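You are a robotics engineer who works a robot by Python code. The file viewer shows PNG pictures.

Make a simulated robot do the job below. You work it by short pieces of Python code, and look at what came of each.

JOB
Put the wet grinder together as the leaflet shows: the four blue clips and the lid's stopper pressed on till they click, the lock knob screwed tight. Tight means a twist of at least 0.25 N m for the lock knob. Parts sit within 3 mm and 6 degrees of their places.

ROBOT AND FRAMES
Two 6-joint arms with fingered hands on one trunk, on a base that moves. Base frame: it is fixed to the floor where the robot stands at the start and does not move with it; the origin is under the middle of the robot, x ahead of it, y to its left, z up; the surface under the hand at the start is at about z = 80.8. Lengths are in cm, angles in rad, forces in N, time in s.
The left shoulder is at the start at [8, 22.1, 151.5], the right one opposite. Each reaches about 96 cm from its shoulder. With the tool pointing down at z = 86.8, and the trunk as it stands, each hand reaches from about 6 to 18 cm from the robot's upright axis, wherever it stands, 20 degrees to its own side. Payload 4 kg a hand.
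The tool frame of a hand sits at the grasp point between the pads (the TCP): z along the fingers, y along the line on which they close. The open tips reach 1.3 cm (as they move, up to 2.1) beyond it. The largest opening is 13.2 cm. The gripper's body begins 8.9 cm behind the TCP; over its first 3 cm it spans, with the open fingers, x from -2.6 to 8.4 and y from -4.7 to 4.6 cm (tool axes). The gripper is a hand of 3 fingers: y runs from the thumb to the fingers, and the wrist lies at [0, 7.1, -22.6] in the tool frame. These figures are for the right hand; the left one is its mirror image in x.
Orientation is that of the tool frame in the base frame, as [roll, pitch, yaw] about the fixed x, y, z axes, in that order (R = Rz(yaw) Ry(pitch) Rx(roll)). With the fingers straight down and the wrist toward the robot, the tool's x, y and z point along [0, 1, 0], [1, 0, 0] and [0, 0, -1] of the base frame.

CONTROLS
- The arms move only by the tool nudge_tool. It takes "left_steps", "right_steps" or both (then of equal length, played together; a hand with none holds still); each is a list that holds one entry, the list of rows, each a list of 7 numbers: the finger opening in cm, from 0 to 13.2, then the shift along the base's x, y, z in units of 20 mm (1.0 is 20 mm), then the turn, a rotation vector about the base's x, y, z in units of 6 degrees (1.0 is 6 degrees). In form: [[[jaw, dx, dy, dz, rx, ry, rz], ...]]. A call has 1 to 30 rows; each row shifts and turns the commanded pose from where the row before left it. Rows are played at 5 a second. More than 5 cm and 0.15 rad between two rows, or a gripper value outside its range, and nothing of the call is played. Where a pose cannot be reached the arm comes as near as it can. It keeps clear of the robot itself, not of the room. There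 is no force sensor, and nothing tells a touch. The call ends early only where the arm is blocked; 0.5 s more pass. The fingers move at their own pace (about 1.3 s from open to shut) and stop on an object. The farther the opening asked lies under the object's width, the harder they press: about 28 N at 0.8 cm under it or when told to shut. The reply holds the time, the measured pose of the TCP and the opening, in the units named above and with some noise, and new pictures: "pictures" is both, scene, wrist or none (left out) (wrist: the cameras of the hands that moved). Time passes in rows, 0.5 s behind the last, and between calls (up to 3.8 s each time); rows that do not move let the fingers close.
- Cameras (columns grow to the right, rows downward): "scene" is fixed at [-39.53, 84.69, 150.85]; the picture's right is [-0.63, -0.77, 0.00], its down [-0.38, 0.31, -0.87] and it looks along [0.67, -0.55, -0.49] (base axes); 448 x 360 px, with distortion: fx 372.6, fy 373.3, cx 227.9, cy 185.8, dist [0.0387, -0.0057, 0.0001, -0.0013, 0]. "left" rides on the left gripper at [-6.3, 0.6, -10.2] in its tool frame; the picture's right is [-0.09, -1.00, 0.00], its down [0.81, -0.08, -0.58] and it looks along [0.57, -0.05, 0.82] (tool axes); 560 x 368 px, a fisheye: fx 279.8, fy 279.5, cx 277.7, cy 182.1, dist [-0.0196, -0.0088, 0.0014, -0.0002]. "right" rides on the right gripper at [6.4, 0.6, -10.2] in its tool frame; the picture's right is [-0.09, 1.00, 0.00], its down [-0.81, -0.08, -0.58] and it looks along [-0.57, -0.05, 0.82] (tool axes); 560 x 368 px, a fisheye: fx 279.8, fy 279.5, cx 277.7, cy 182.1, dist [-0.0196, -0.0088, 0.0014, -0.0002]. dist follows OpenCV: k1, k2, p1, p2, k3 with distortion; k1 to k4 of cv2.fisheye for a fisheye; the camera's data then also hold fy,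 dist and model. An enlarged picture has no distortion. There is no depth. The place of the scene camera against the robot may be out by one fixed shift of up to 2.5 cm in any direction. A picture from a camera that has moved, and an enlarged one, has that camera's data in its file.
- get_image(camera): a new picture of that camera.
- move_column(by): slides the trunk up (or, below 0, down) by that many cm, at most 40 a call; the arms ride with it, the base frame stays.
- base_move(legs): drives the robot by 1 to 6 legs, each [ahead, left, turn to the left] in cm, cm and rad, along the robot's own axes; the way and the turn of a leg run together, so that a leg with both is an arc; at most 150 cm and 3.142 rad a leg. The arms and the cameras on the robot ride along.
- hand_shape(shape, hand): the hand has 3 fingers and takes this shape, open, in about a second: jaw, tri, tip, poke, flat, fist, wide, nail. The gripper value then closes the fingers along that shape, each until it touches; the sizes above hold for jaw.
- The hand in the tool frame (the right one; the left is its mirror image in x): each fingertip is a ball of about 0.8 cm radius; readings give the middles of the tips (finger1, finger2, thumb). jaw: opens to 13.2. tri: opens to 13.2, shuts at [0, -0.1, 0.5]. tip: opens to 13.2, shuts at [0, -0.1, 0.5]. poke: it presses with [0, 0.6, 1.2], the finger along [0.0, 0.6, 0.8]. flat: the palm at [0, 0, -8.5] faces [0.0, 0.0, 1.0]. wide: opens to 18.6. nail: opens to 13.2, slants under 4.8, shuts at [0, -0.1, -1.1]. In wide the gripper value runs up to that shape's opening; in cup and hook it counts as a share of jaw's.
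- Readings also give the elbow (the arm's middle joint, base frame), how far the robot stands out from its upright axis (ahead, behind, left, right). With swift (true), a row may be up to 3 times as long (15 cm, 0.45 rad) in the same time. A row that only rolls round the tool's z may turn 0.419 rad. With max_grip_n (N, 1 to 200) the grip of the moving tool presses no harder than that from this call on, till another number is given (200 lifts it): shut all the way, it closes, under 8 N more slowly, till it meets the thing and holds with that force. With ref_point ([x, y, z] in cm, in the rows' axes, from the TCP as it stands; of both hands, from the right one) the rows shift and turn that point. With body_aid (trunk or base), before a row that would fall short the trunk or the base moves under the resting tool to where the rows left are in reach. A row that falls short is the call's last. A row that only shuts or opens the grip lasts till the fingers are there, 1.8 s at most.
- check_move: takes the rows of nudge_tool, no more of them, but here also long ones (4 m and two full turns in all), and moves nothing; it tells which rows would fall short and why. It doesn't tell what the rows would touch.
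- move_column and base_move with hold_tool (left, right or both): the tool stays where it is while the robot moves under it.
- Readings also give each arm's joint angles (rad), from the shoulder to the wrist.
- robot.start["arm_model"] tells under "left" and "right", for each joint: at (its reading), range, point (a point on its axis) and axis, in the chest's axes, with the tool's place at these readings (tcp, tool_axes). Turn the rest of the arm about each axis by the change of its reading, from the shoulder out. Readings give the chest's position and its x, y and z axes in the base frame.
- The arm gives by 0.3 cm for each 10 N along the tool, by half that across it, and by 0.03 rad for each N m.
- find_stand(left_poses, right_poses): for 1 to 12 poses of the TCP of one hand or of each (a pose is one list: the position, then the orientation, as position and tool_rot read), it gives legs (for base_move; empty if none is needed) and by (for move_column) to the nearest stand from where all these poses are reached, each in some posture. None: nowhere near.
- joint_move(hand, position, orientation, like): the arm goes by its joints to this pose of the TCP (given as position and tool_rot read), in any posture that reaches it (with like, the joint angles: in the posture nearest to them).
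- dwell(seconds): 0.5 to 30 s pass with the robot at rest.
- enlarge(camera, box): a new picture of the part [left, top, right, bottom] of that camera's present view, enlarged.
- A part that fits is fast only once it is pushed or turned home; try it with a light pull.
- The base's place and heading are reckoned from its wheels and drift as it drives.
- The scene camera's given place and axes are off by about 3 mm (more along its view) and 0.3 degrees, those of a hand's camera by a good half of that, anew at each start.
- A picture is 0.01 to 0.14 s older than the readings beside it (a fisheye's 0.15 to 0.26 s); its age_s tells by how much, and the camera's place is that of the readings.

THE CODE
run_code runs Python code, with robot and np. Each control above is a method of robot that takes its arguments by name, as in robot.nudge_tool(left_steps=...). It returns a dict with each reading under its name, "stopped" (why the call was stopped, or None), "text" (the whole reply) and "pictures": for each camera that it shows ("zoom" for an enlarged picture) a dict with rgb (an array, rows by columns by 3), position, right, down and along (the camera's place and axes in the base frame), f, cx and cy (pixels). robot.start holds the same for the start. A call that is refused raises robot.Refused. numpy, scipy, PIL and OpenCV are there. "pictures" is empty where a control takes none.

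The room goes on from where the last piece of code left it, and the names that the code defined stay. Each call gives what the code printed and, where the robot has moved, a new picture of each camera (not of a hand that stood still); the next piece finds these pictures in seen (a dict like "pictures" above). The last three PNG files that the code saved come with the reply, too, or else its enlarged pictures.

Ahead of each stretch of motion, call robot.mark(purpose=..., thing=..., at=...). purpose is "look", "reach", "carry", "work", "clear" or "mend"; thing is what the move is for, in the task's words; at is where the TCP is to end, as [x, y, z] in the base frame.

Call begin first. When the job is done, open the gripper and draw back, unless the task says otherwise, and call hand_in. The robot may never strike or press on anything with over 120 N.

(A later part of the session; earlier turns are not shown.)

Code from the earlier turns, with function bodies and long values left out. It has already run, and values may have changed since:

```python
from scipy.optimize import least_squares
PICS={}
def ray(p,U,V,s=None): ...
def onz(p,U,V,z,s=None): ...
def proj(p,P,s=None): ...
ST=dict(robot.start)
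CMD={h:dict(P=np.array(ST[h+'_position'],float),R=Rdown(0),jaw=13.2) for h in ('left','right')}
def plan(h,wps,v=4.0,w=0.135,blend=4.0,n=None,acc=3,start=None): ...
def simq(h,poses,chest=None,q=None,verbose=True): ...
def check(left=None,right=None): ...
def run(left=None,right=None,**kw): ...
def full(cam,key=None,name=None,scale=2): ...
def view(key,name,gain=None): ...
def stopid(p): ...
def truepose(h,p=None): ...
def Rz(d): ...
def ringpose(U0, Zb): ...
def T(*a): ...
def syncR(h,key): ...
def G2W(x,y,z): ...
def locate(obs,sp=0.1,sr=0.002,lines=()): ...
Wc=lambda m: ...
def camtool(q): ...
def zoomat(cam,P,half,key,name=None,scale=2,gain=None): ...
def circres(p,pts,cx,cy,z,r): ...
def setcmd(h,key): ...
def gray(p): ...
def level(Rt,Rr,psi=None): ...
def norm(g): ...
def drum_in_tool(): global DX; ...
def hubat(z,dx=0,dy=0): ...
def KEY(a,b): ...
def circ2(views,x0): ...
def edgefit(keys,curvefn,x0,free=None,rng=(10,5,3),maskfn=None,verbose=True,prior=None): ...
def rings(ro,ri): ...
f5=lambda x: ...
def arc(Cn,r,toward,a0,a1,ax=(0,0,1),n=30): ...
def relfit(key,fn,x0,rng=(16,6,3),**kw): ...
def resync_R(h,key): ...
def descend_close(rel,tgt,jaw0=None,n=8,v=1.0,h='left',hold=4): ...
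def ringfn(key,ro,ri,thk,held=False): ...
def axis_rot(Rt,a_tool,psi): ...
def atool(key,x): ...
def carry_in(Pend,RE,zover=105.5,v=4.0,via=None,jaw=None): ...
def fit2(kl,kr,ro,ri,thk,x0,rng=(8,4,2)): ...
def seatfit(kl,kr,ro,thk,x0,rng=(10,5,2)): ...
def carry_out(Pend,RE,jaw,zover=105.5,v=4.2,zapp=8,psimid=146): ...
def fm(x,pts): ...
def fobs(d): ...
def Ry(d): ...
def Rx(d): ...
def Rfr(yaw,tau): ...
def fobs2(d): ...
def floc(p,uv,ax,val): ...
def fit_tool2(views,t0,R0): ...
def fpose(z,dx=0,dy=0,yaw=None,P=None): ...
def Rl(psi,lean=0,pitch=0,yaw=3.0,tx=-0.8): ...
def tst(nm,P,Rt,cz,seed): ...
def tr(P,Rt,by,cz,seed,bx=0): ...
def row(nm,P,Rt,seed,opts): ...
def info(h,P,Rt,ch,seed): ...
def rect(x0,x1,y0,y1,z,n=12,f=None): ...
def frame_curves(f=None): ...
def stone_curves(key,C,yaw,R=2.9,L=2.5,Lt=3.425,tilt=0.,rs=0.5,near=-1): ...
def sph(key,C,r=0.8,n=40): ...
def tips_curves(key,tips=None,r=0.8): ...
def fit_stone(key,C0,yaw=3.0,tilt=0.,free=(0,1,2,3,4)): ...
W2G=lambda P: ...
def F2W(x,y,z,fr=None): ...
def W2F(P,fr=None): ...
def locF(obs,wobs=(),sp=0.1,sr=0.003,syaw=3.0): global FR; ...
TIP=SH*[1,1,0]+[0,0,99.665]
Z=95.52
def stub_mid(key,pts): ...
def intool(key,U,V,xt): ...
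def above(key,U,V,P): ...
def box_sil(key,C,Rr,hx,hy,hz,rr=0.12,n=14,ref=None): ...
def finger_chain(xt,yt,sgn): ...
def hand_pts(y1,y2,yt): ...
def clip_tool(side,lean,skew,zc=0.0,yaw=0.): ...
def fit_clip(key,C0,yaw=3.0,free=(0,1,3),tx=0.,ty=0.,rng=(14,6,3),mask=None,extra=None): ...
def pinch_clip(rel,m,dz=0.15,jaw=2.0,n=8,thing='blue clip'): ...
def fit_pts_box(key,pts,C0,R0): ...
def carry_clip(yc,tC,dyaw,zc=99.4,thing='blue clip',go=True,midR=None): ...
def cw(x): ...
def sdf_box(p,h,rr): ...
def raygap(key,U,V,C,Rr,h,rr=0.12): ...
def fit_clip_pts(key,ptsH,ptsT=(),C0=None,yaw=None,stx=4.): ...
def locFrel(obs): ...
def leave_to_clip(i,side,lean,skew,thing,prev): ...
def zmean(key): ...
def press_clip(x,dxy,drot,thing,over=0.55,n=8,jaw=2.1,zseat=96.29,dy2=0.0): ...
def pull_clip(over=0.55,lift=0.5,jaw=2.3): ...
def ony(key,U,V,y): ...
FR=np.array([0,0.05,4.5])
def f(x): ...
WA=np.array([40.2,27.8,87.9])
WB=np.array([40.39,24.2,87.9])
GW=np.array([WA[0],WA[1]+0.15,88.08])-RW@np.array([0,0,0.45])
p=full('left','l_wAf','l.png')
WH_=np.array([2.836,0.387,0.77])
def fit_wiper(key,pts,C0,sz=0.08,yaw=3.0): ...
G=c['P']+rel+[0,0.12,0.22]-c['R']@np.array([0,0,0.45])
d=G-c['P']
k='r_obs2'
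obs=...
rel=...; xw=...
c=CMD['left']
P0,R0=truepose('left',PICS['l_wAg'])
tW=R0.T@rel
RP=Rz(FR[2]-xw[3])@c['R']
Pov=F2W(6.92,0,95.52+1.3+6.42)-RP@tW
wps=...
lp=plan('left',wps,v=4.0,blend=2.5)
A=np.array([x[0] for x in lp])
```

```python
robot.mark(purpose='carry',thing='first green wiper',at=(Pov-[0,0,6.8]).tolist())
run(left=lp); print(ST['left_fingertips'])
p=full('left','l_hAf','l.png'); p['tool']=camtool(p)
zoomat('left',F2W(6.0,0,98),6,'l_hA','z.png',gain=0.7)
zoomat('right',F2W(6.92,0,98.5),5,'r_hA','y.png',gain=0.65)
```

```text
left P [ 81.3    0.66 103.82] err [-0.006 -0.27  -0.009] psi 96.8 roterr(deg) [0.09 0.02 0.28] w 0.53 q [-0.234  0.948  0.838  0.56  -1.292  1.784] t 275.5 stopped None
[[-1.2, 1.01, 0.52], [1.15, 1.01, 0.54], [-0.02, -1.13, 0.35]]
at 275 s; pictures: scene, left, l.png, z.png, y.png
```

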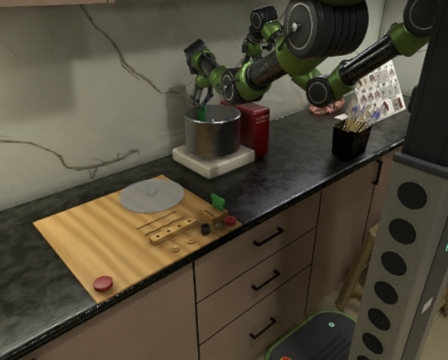

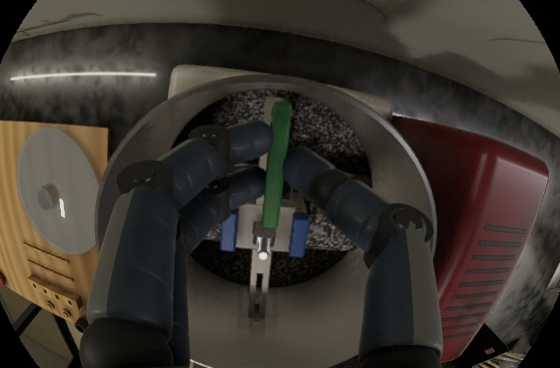

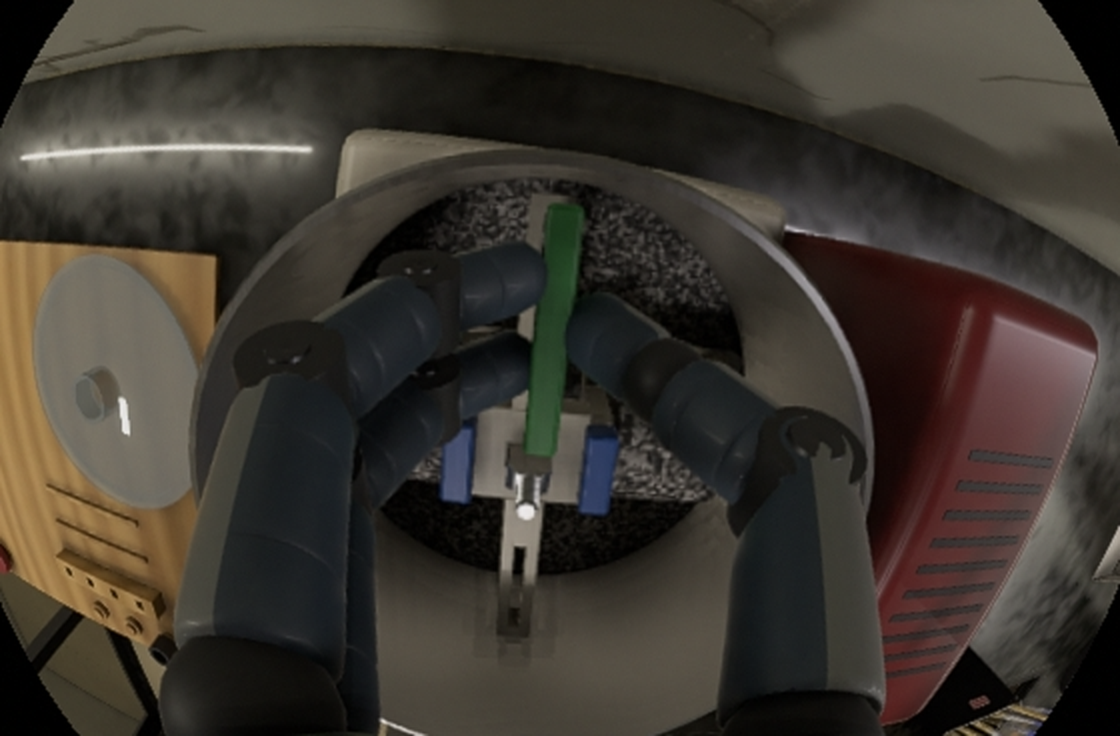

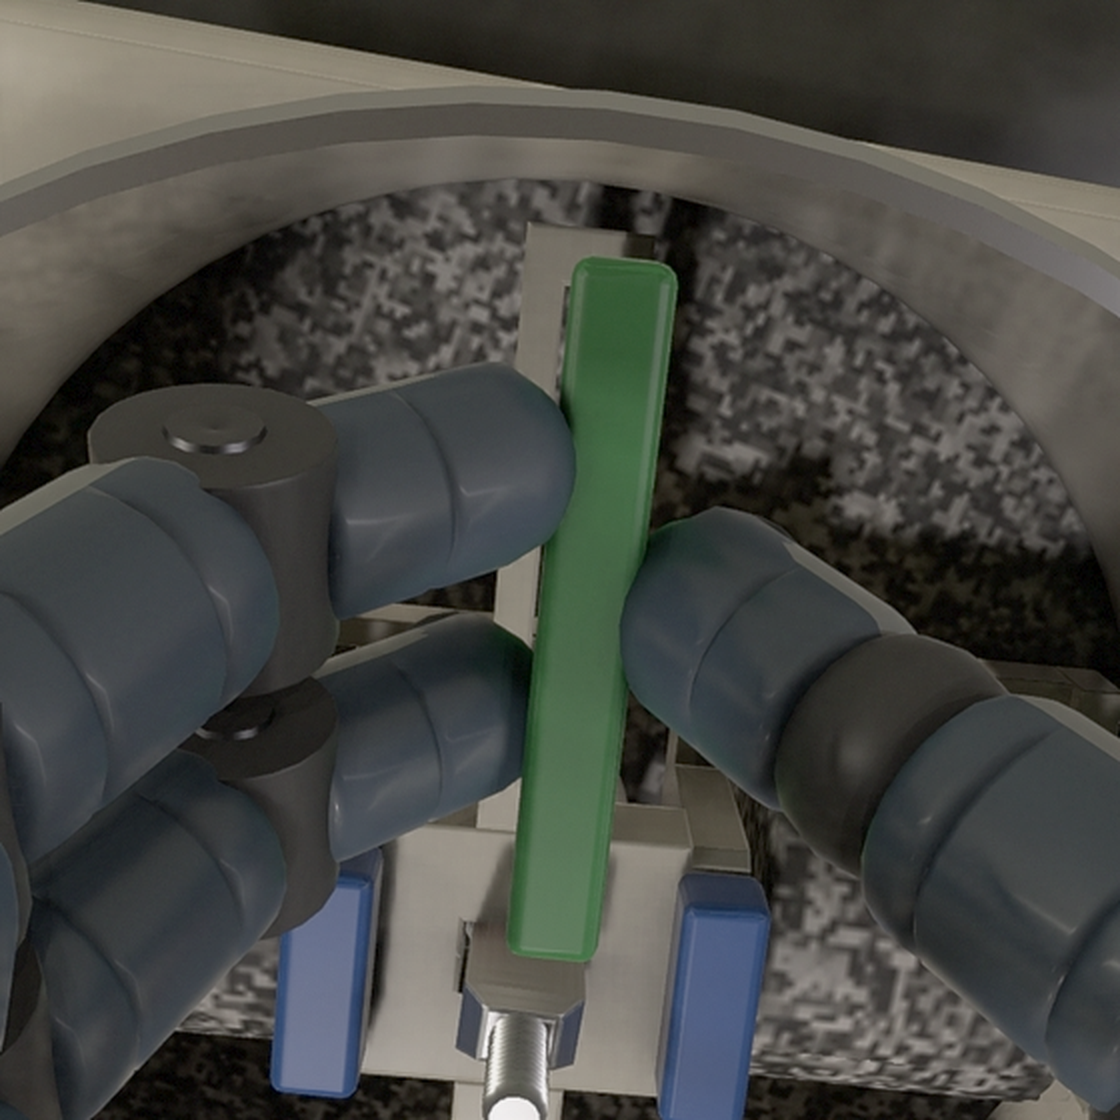

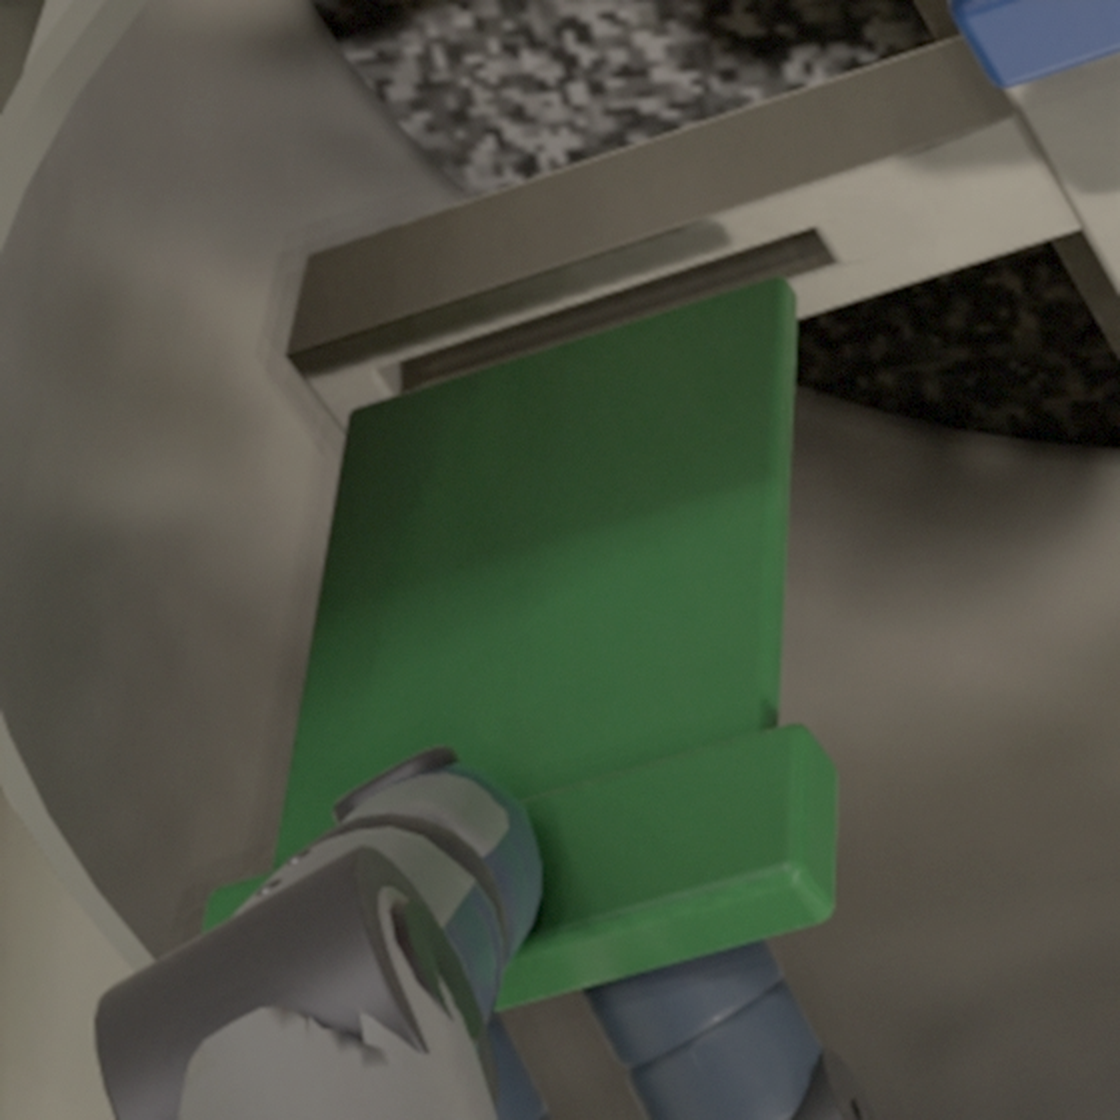

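```python
print(stopid(PICS['r_hA']),stopid(PICS['r_obs2']))
zoomat('right',F2W(0,0,95.5),12,'r_hA0',None)
def same_pts(k0,k1,obs): return [(k1,g,*proj(PICS[k1],PICS[k0]['position']*0+ (lambda o,d:o+20*d)(*ray(PICS[k0],U,V)))) for _,g,U,V in obs]
view('r_hA0','x.png',0.65)
kr='r_hA'; kl='l_hA'
obsr=[(kr,(4.44,-0.27,Z),817,229),(kr,(4.44,0.27,Z),837,263),(kr,(9.4,-0.27,Z),374,369),(kr,(10.1,-0.8,Z),288,356),(kr,(2.03,-0.8,Z),1021,112),(kr,(2.03,0.8,Z),1082,230)]
for _,g,U,V in obsr: print(g,W2F(onz(PICS[kr],U,V,Z)).round(2))
obsl=[(kl,(10.1,0.8,Z),528,222),(kl,(10.1,-0.8,Z),654,237),(kl,(9.4,0.27,Z),567,286),(kl,(2.03,0.8,Z),477,829),(kl,(2.03,-2.26,Z),692,849)]
for _,g,U,V in obsl: print(g,W2F(onz(PICS[kl],U,V,Z)).round(2))
zoomat('left',F2W(-3,0,96),5,'l_hA2','z.png',gain=0.7)
```

```text
('right', np.float64(69.28), np.float64(-23.87), np.float64(123.39)) ('right', np.float64(69.32), np.float64(-23.7), np.float64(123.33))
(4.44, -0.27, 95.52) [ 4.54 -0.21 95.52]
(4.44, 0.27, 95.52) [ 4.55  0.29 95.52]
(9.4, -0.27, 95.52) [ 9.54 -0.24 95.52]
(10.1, -0.8, 95.52) [10.26 -0.75 95.52]
(2.03, -0.8, 95.52) [ 2.06 -0.82 95.52]
(2.03, 0.8, 95.52) [ 2.11  0.84 95.52]
(10.1, 0.8, 95.52) [10.04  0.89 95.52]
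(10.1, -0.8, 95.52) [10.03 -0.72 95.52]
(9.4, 0.27, 95.52) [ 9.32  0.32 95.52]
(2.03, 0.8, 95.52) [ 1.79  0.86 95.52]
(2.03, -2.26, 95.52) [ 1.79 -2.22 95.52]
at 275 s; pictures: x.png, z.png
```

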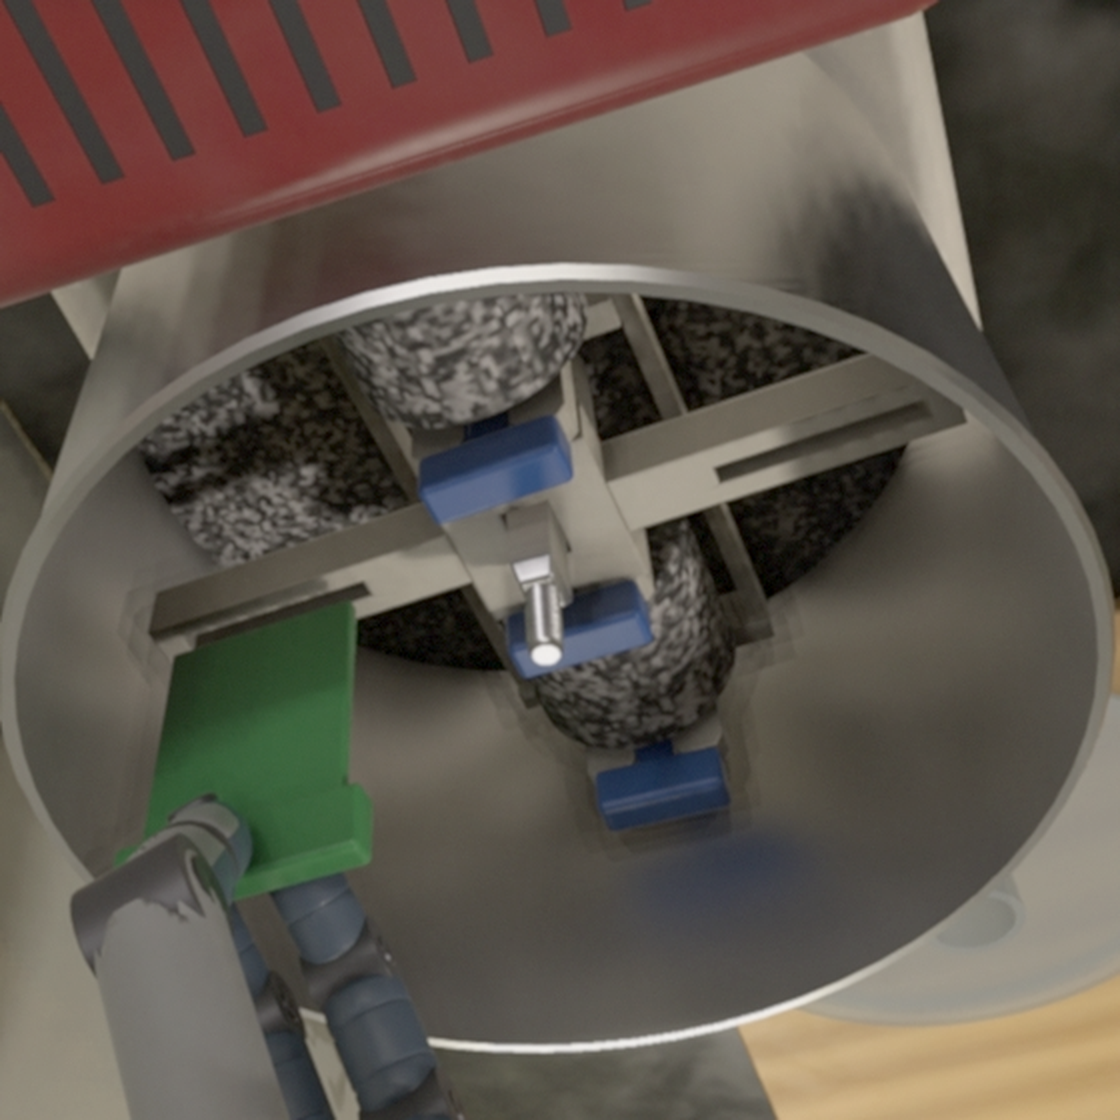

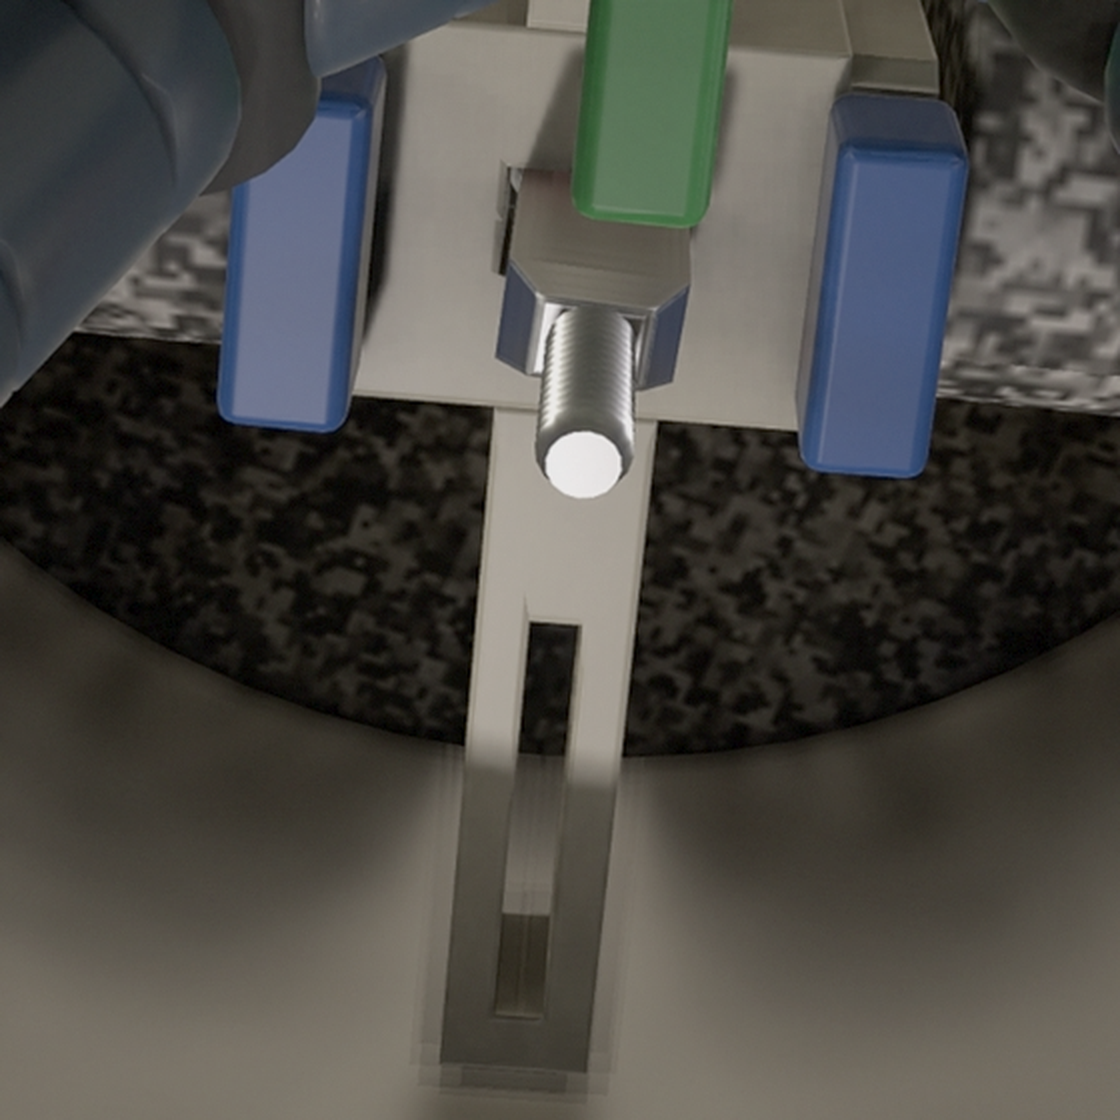

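```python
def locW(obs,wobs=(),sp=0.15,sr=0.004):
    locate([(k,F2W(*g),U,V) for k,g,U,V in obs]+list(wobs),sp=sp,sr=sr)
k0='r_hA0'; k2='l_hA2'
locW(obsr+[(k0,(-4.44,-0.27,Z),714,468),(k0,(-4.44,0.27,Z),721,483),(k0,(-9.4,-0.27,Z),925,401),(k0,(-9.4,0.27,Z),933,417)],[(k0,TIP,545,654)])
locW(obsl+[(k2,(-4.44,0.27,Z),529,623),(k2,(-4.44,-0.27,Z),582,625),(k2,(-9.4,0.27,Z),495,1015),(k2,(-9.4,-0.27,Z),544,1019),(k2,(-2.03,0.8,Z),493,407),(k2,(-2.03,-0.8,Z),658,422)],[(k2,TIP,583,464)])
def raygap(key,U,V,C,Rr,h,rr=0.12):
    o,d=ray(PICS[key],U,V); o=Rr.T@(o-C); d=Rr.T@d; t0=-o@d; L=np.linalg.norm(h)+0.5; ts=t0+np.linspace(-L,L,801)
    return sdf_box(o+ts[:,None]*d,h,rr).min()
HL=[(570,285),(508,925),(677,290),(598,935),(625,259),(553,959)]
HR=[(785,728),(235,883),(820,742),(837,790),(835,900),(800,929),(510,1006),(203,915)]
BR=[(380,402),(760,283),(345,440),(277,860),(798,320),(779,710)]
def wfit(kl,HL,kr,HR,BR,C0,dims,free_dims=(),stx=3.):
    def un(x):
        d=np.array(dims,float); d[list(free_dims)]=x[6:]; return d
    def f(x):
        d=un(x); Rr=cw(x); r=[raygap(kl,U,V,x[:3],Rr,d[:3],0.1) for U,V in HL]+[raygap(kr,U,V,x[:3],Rr,d[:3],0.1) for U,V in HR]
        r+=[raygap(kr,U,V,x[:3]-Rr@[0,0,d[2]+d[5]-0.2],Rr,d[3:]+[0,0,0.2],0.08) for U,V in BR]
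        return np.r_[np.array(r)/0.015,x[4]/stx,x[5]/3]
    s=least_squares(f,np.r_[C0,FR[2],0,0,np.array(dims)[list(free_dims)]],x_scale=[.1,.1,.1,1,1,1]+[.1]*len(free_dims)); x=s.x; d=un(x)
    sd=np.sqrt(np.diag(np.linalg.pinv(s.jac.T@s.jac)))
    tip=x[:3]-cw(x)@[0,0,d[2]+2*d[5]]
    print('res',(s.fun[:-2]*0.015).round(2)); print('head F',W2F(x[:3]).round(2),'yaw,tx,ty',x[3:6].round(2),'dims',d.round(3),'tip',W2F(tip).round(2),'sd',sd.round(2)); return x,d,tip
P0,R0=truepose('left',PICS[kl]); print(P0)
x,d,tip=wfit(kl,HL,kr,HR,BR,P0+R0@tW,[2.836,0.387,0.77,2.3,0.19,2.8],free_dims=(0,1,2,3,5))
print('in tool',R0.T@(x[:3]-P0),'tip below TCP',P0[2]-tip[2])
```

```text
stop [0.121 0.171 0.039] [-0.259  0.252  0.117] res(cm) [-0.01 -0.03  0.02  0.    0.01 -0.    0.01 -0.02 -0.02  0.04 -0.   -0.01 -0.01 -0.01 -0.01  0.04  0.03 -0.04 -0.03  0.    0.01  0.03]
stop [ 0.123 -0.243 -0.288] [ 0.488  0.098 -0.157] res(cm) [-0.01  0.03  0.01  0.01 -0.03  0.01 -0.01 -0.04  0.02 -0.04  0.   -0.01  0.    0.01 -0.02  0.   -0.01  0.    0.02  0.01 -0.01 -0.    0.04  0.03]
[ 81.417   0.671 103.661]
res [ 0.01 -0.01  0.01  0.    0.01 -0.02 -0.01 -0.    0.02 -0.01  0.    0.01 -0.   -0.   -0.    0.    0.02 -0.03  0.01  0.  ]
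head F [  6.95  -0.26 102.89] yaw,tx,ty [ 5.51 -1.77  0.06] dims [2.887 0.392 0.765 2.382 0.19  2.829] tip [ 6.95 -0.46 96.47] sd [0.01 0.01 0.01 0.16 0.43 0.25 0.01 0.01 0.01 0.01 0.03]
in tool [ 0.265 -0.114  0.72 ] tip below TCP 7.18867809619573
at 275 s; pictures: none, as the robot has not moved
```

```python
WD=d.copy(); WD[5]=2.85
def wiper_to(tipF,tip_now,drot,dz,thing,v=0.5):
    c=CMD['left']; P0,R0=truepose('left',PICS[KL]); t=R0.T@(tip_now-P0)
    Rn=Rz(drot[0])@Rx(drot[1])@Ry(drot[2])@c['R']; dd=F2W(tipF[0],tipF[1],tip_now[2])-tip_now+c['R']@t-Rn@t; print('shift',dd)
    lp=plan('left',[(c['P']+dd+[0,0,-0.35],Rn,None),(c['P']+dd+[0,0,dz],None,None)],v=v,blend=0.15,acc=2)
    robot.mark(purpose='carry',thing=thing,at=(c['P']+dd+[0,0,-6.6]).tolist()); run(left=lp)
KL='l_hA'; tipn=F2W(6.95,-0.42,96.42)
wiper_to((6.92,0),tipn,(0.4,1.4,0),-1.2,'first green wiper',v=0.35)
zoomat('right',F2W(6.92,0,96.0),3.5,'r_hA1','y.png',gain=0.65)
```

```text
shift [-0.074  0.238  0.006]
left P [ 81.23   1.01 102.81] err [-0.002 -0.157  0.175] psi 97.4 roterr(deg) [ 0.07 -0.12  0.38] w 0.53 q [-0.237  0.939  0.826  0.538 -1.272  1.782] t 276.8 stopped None
at 277 s; pictures: scene, left, y.png
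```

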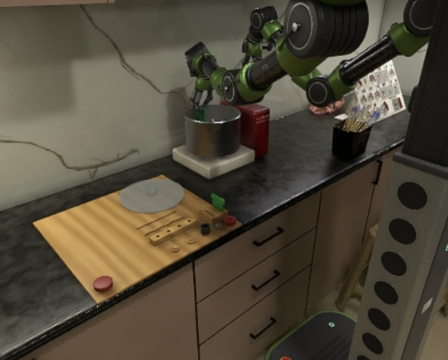

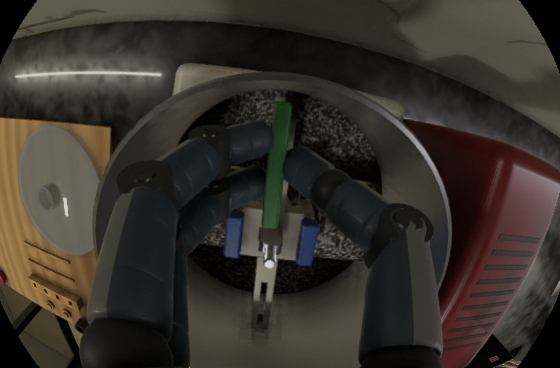

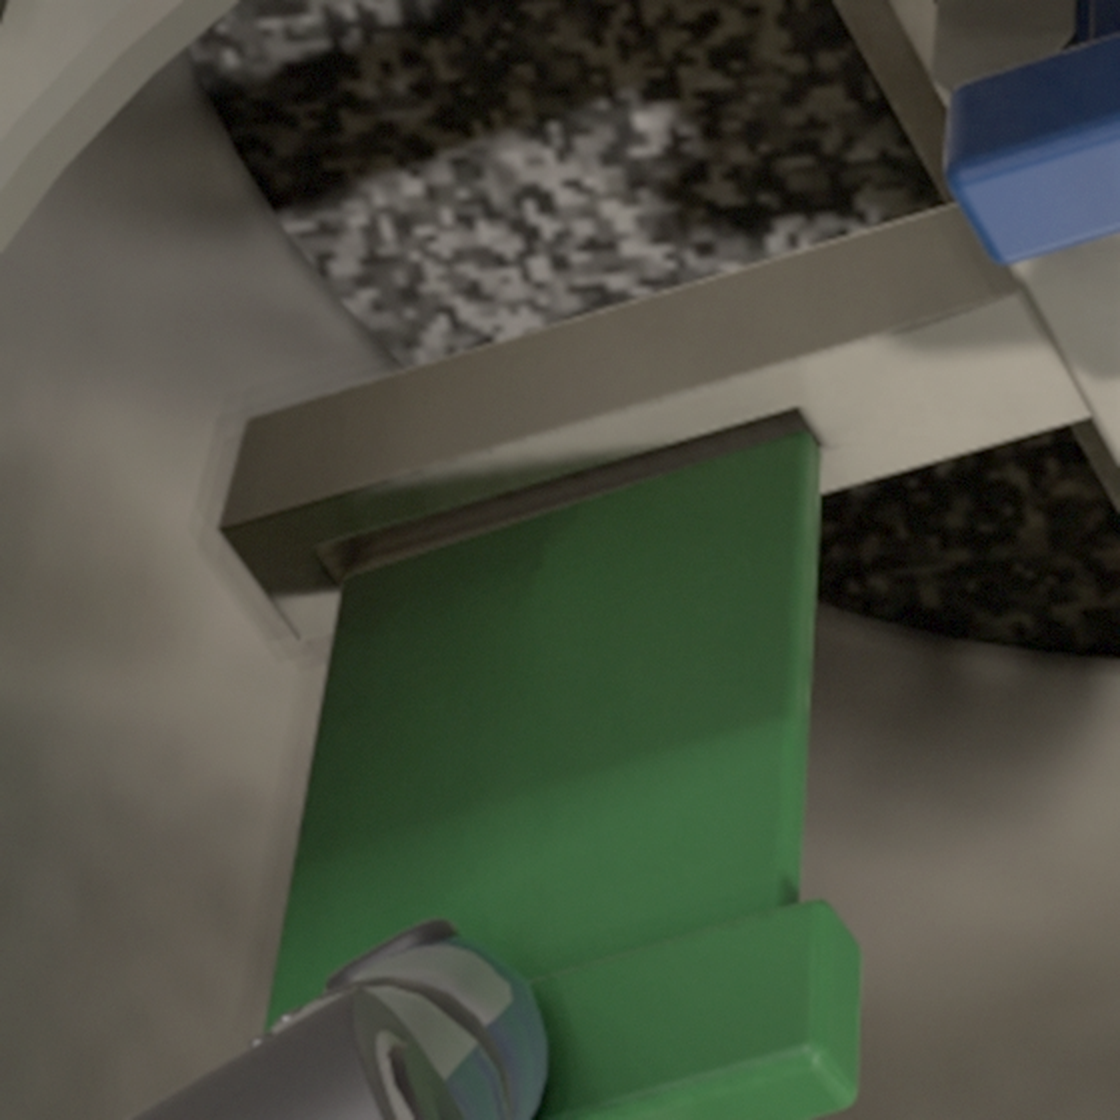

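```python
zoomat('right',F2W(6.92,0,98.5),5,'r_hA1b','y.png',gain=0.65)
zoomat('left',F2W(6.0,0,98),6,'l_hA1','z.png',gain=0.7); zoomat('left',F2W(-3,0,96),5,'l_hA12','x.png',gain=0.7)
kr='r_hA1'
obsr=[(kr,(4.44,-0.27,Z),798,408),(kr,(9.4,-0.27,Z),316,546),(kr,(10.1,-0.8,Z),220,528),(kr,(10.1,0.8,Z),298,638),(kr,(2.03,-0.8,Z),1022,290),(kr,(2.03,0.8,Z),1091,417)]
locW(obsr)
for U,V in [(345,576),(805,432)]: print(W2F(onz(PICS[kr],U,V,Z)).round(2))
print(PICS['l_hA1']['tool'][0])
```

```text
stop [-0.087 -0.163  0.007] [-0.048 -0.881  1.051] res(cm) [ 0.01 -0.03 -0.02  0.01  0.    0.    0.02  0.04  0.01  0.   -0.02 -0.02]
[ 9.3   0.17 95.52]
[ 4.52  0.06 95.52]
[ 81.271   1.225 102.74 ]
at 277 s; pictures: y.png, z.png, x.png
```

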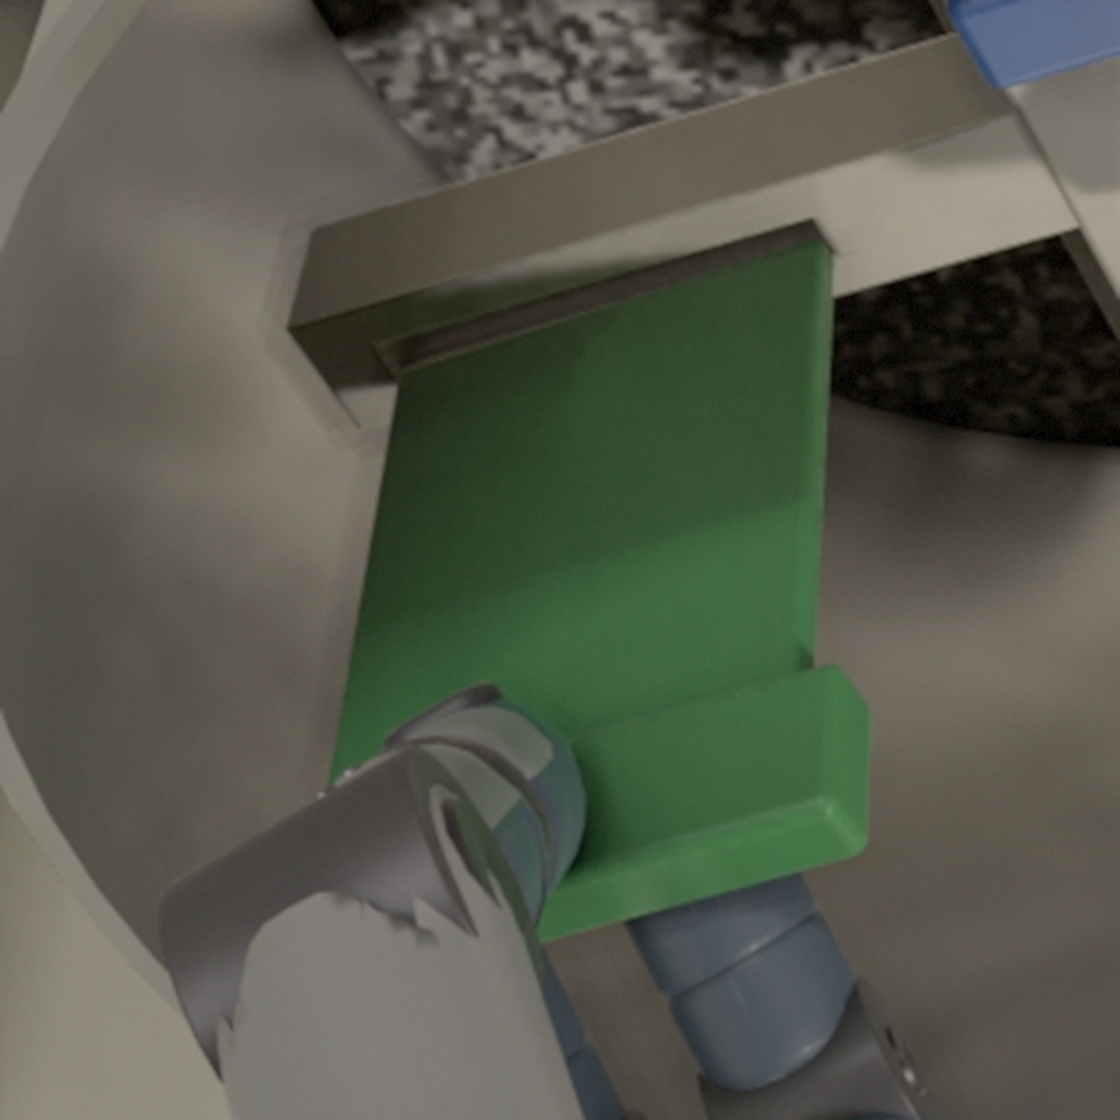

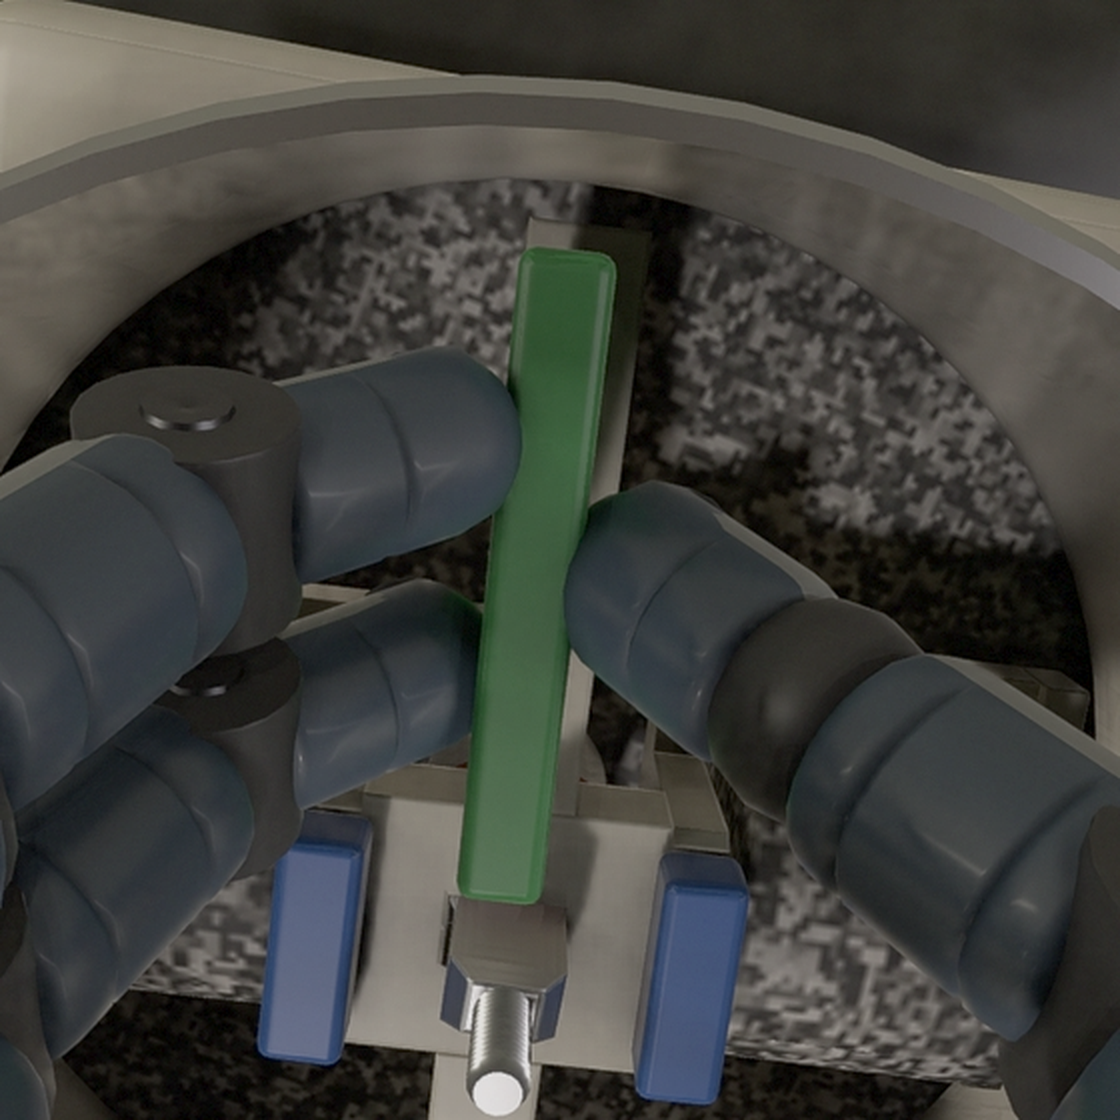

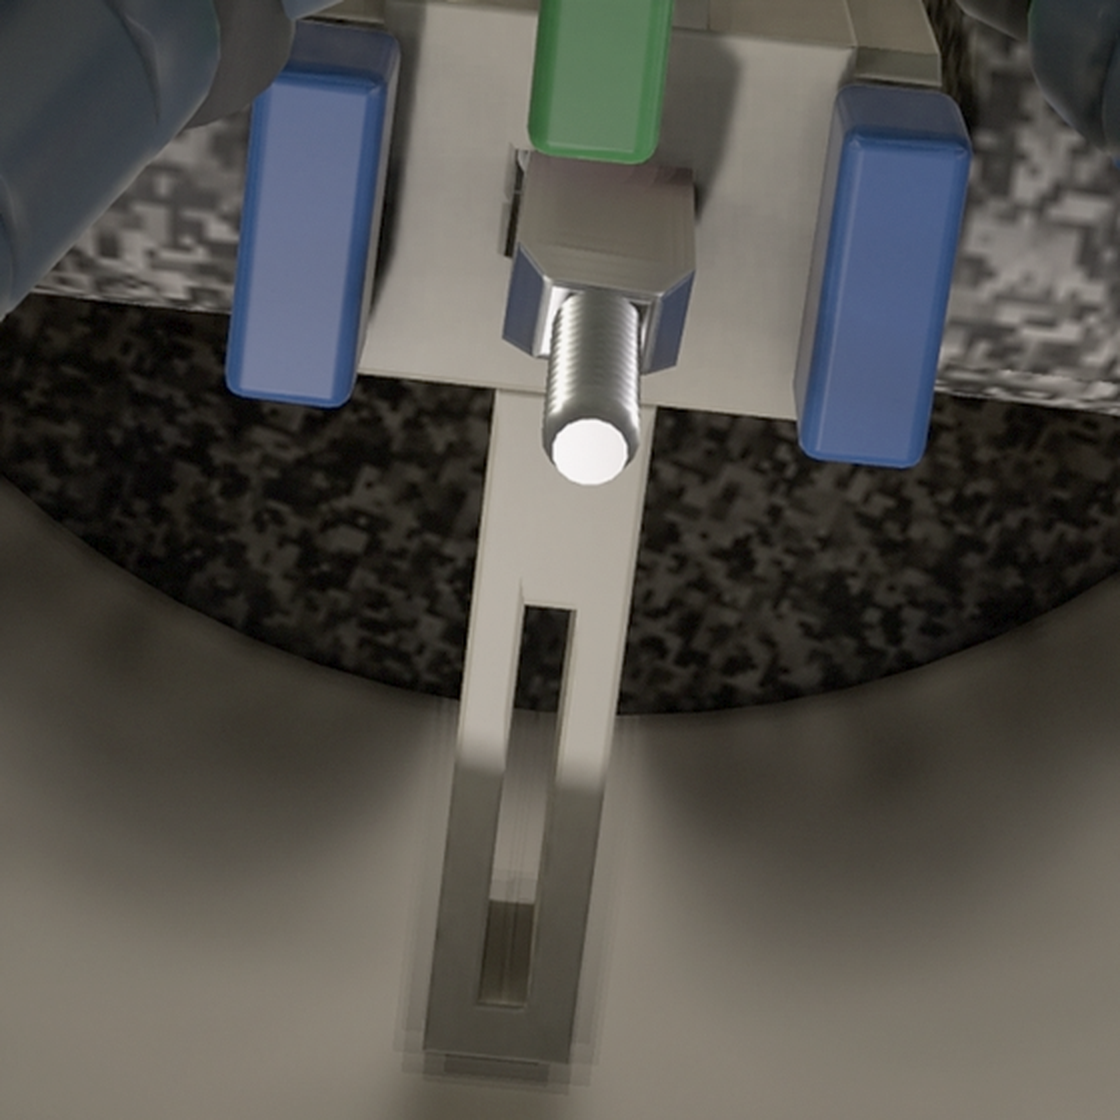

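```python
import inspect
print([k for k in PICS if 'hA' in k])
q=zoomat('right',F2W(6.9,0,95.8),3.6,'r_hA2','r_hA2.png',scale=2)
print(q['rgb'].shape, q['position'])
q=zoomat('left',F2W(6.9,0,96.5),4.5,'l_hA2','l_hA2.png',scale=2)
print(q['position'])
```

```text
['l_hAf', 'l_hA', 'r_hA', 'r_hA0', 'l_hA2', 'r_hA1', 'r_hA1b', 'l_hA1', 'l_hA12']
(560, 560, 3) [ 69.25 -23.87 123.4 ]
[ 83.99   1.74 114.42]
at 277 s; pictures: r_hA2.png, l_hA2.png
```

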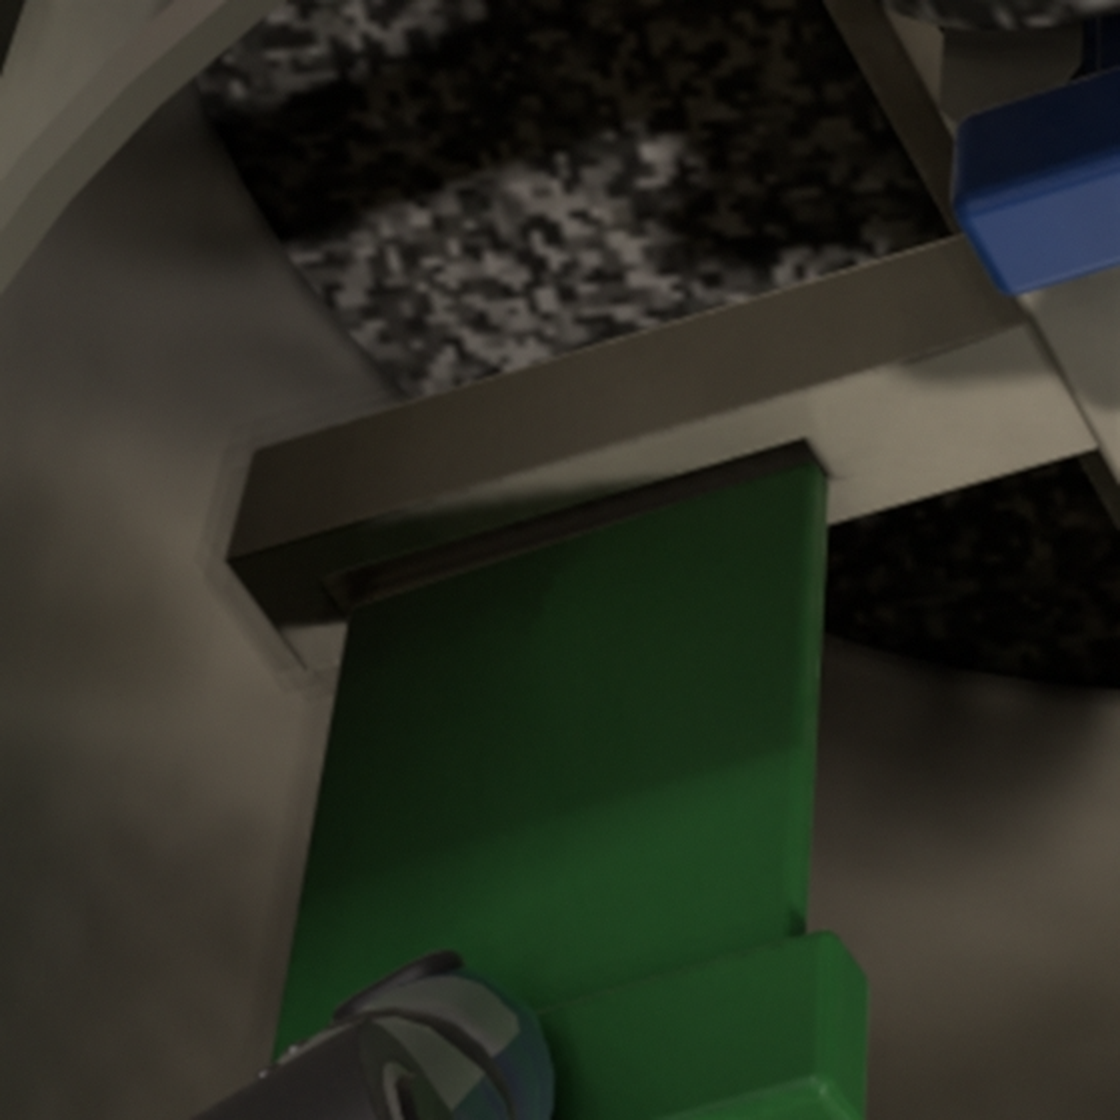

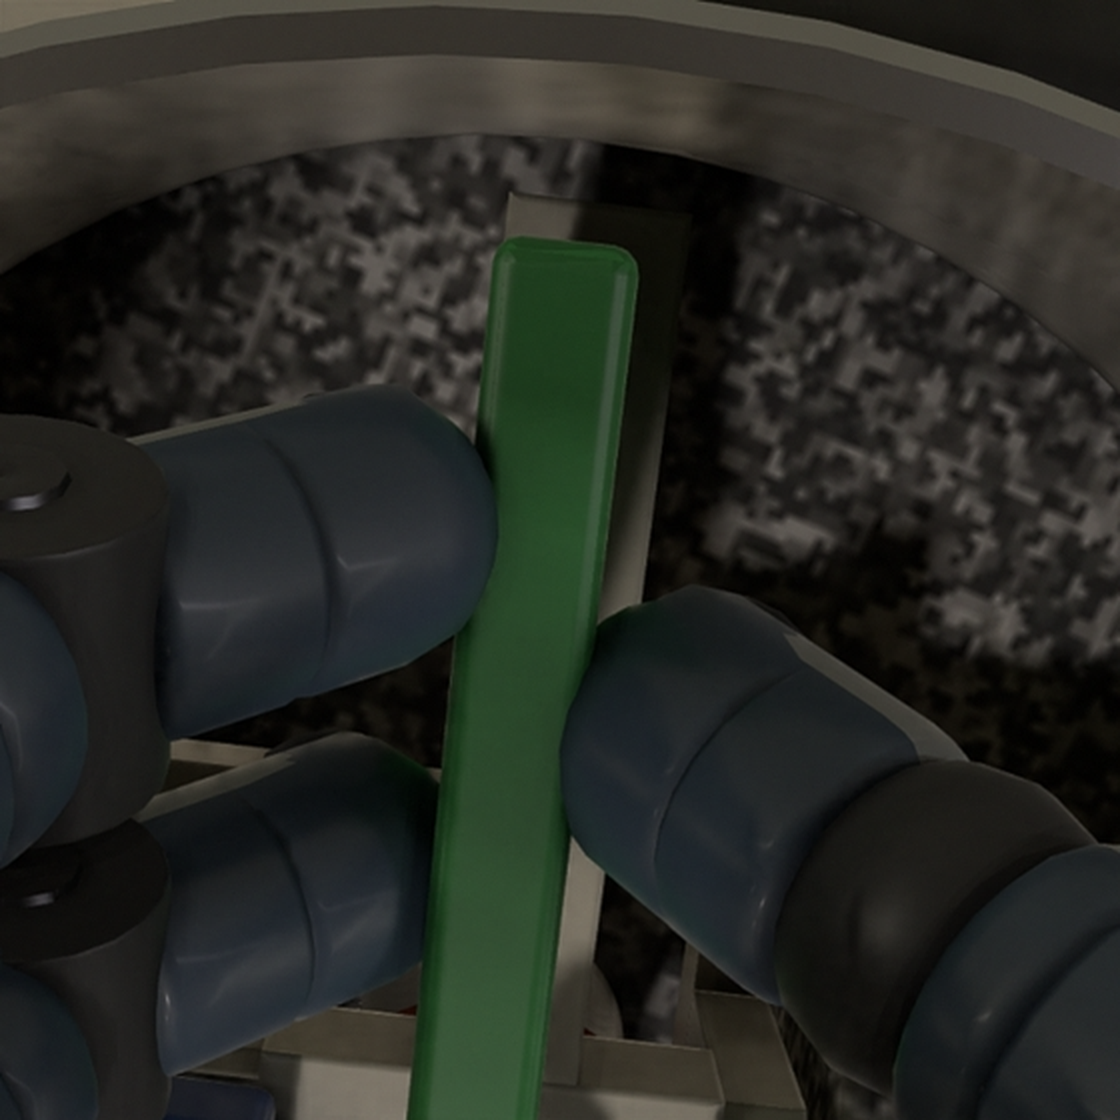

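```python
c=CMD['left']
Rn=Rz(-1.1)@c['R']
Pn=c['P']+Rz(5.0)@np.array([0.0,-0.30,0])+[0,0,0.45]
robot.mark(purpose='mend',thing='green wiper',at=Pn.tolist())
lp=plan('left',[(c['P']+[0,0,0.5],None,None),(Pn,Rn,None)],v=0.4,blend=0.2,acc=2)
print(len(lp))
run(left=lp)
q=zoomat('right',F2W(6.9,0,95.8),3.6,'r_hA3','r_hA3.png',scale=2)
q=zoomat('left',F2W(6.9,0,96.5),4.5,'l_hA3','l_hA3.png',scale=2)
```

```text
4
left P [ 81.22   0.64 103.2 ] err [-0.038 -0.229  0.115] psi 96.2 roterr(deg) [-0.    0.04  0.38] w 0.53 q [-0.239  0.948  0.819  0.545 -1.285  1.768] t 278.2 stopped None
at 278 s; pictures: scene, left, r_hA3.png, l_hA3.png
```

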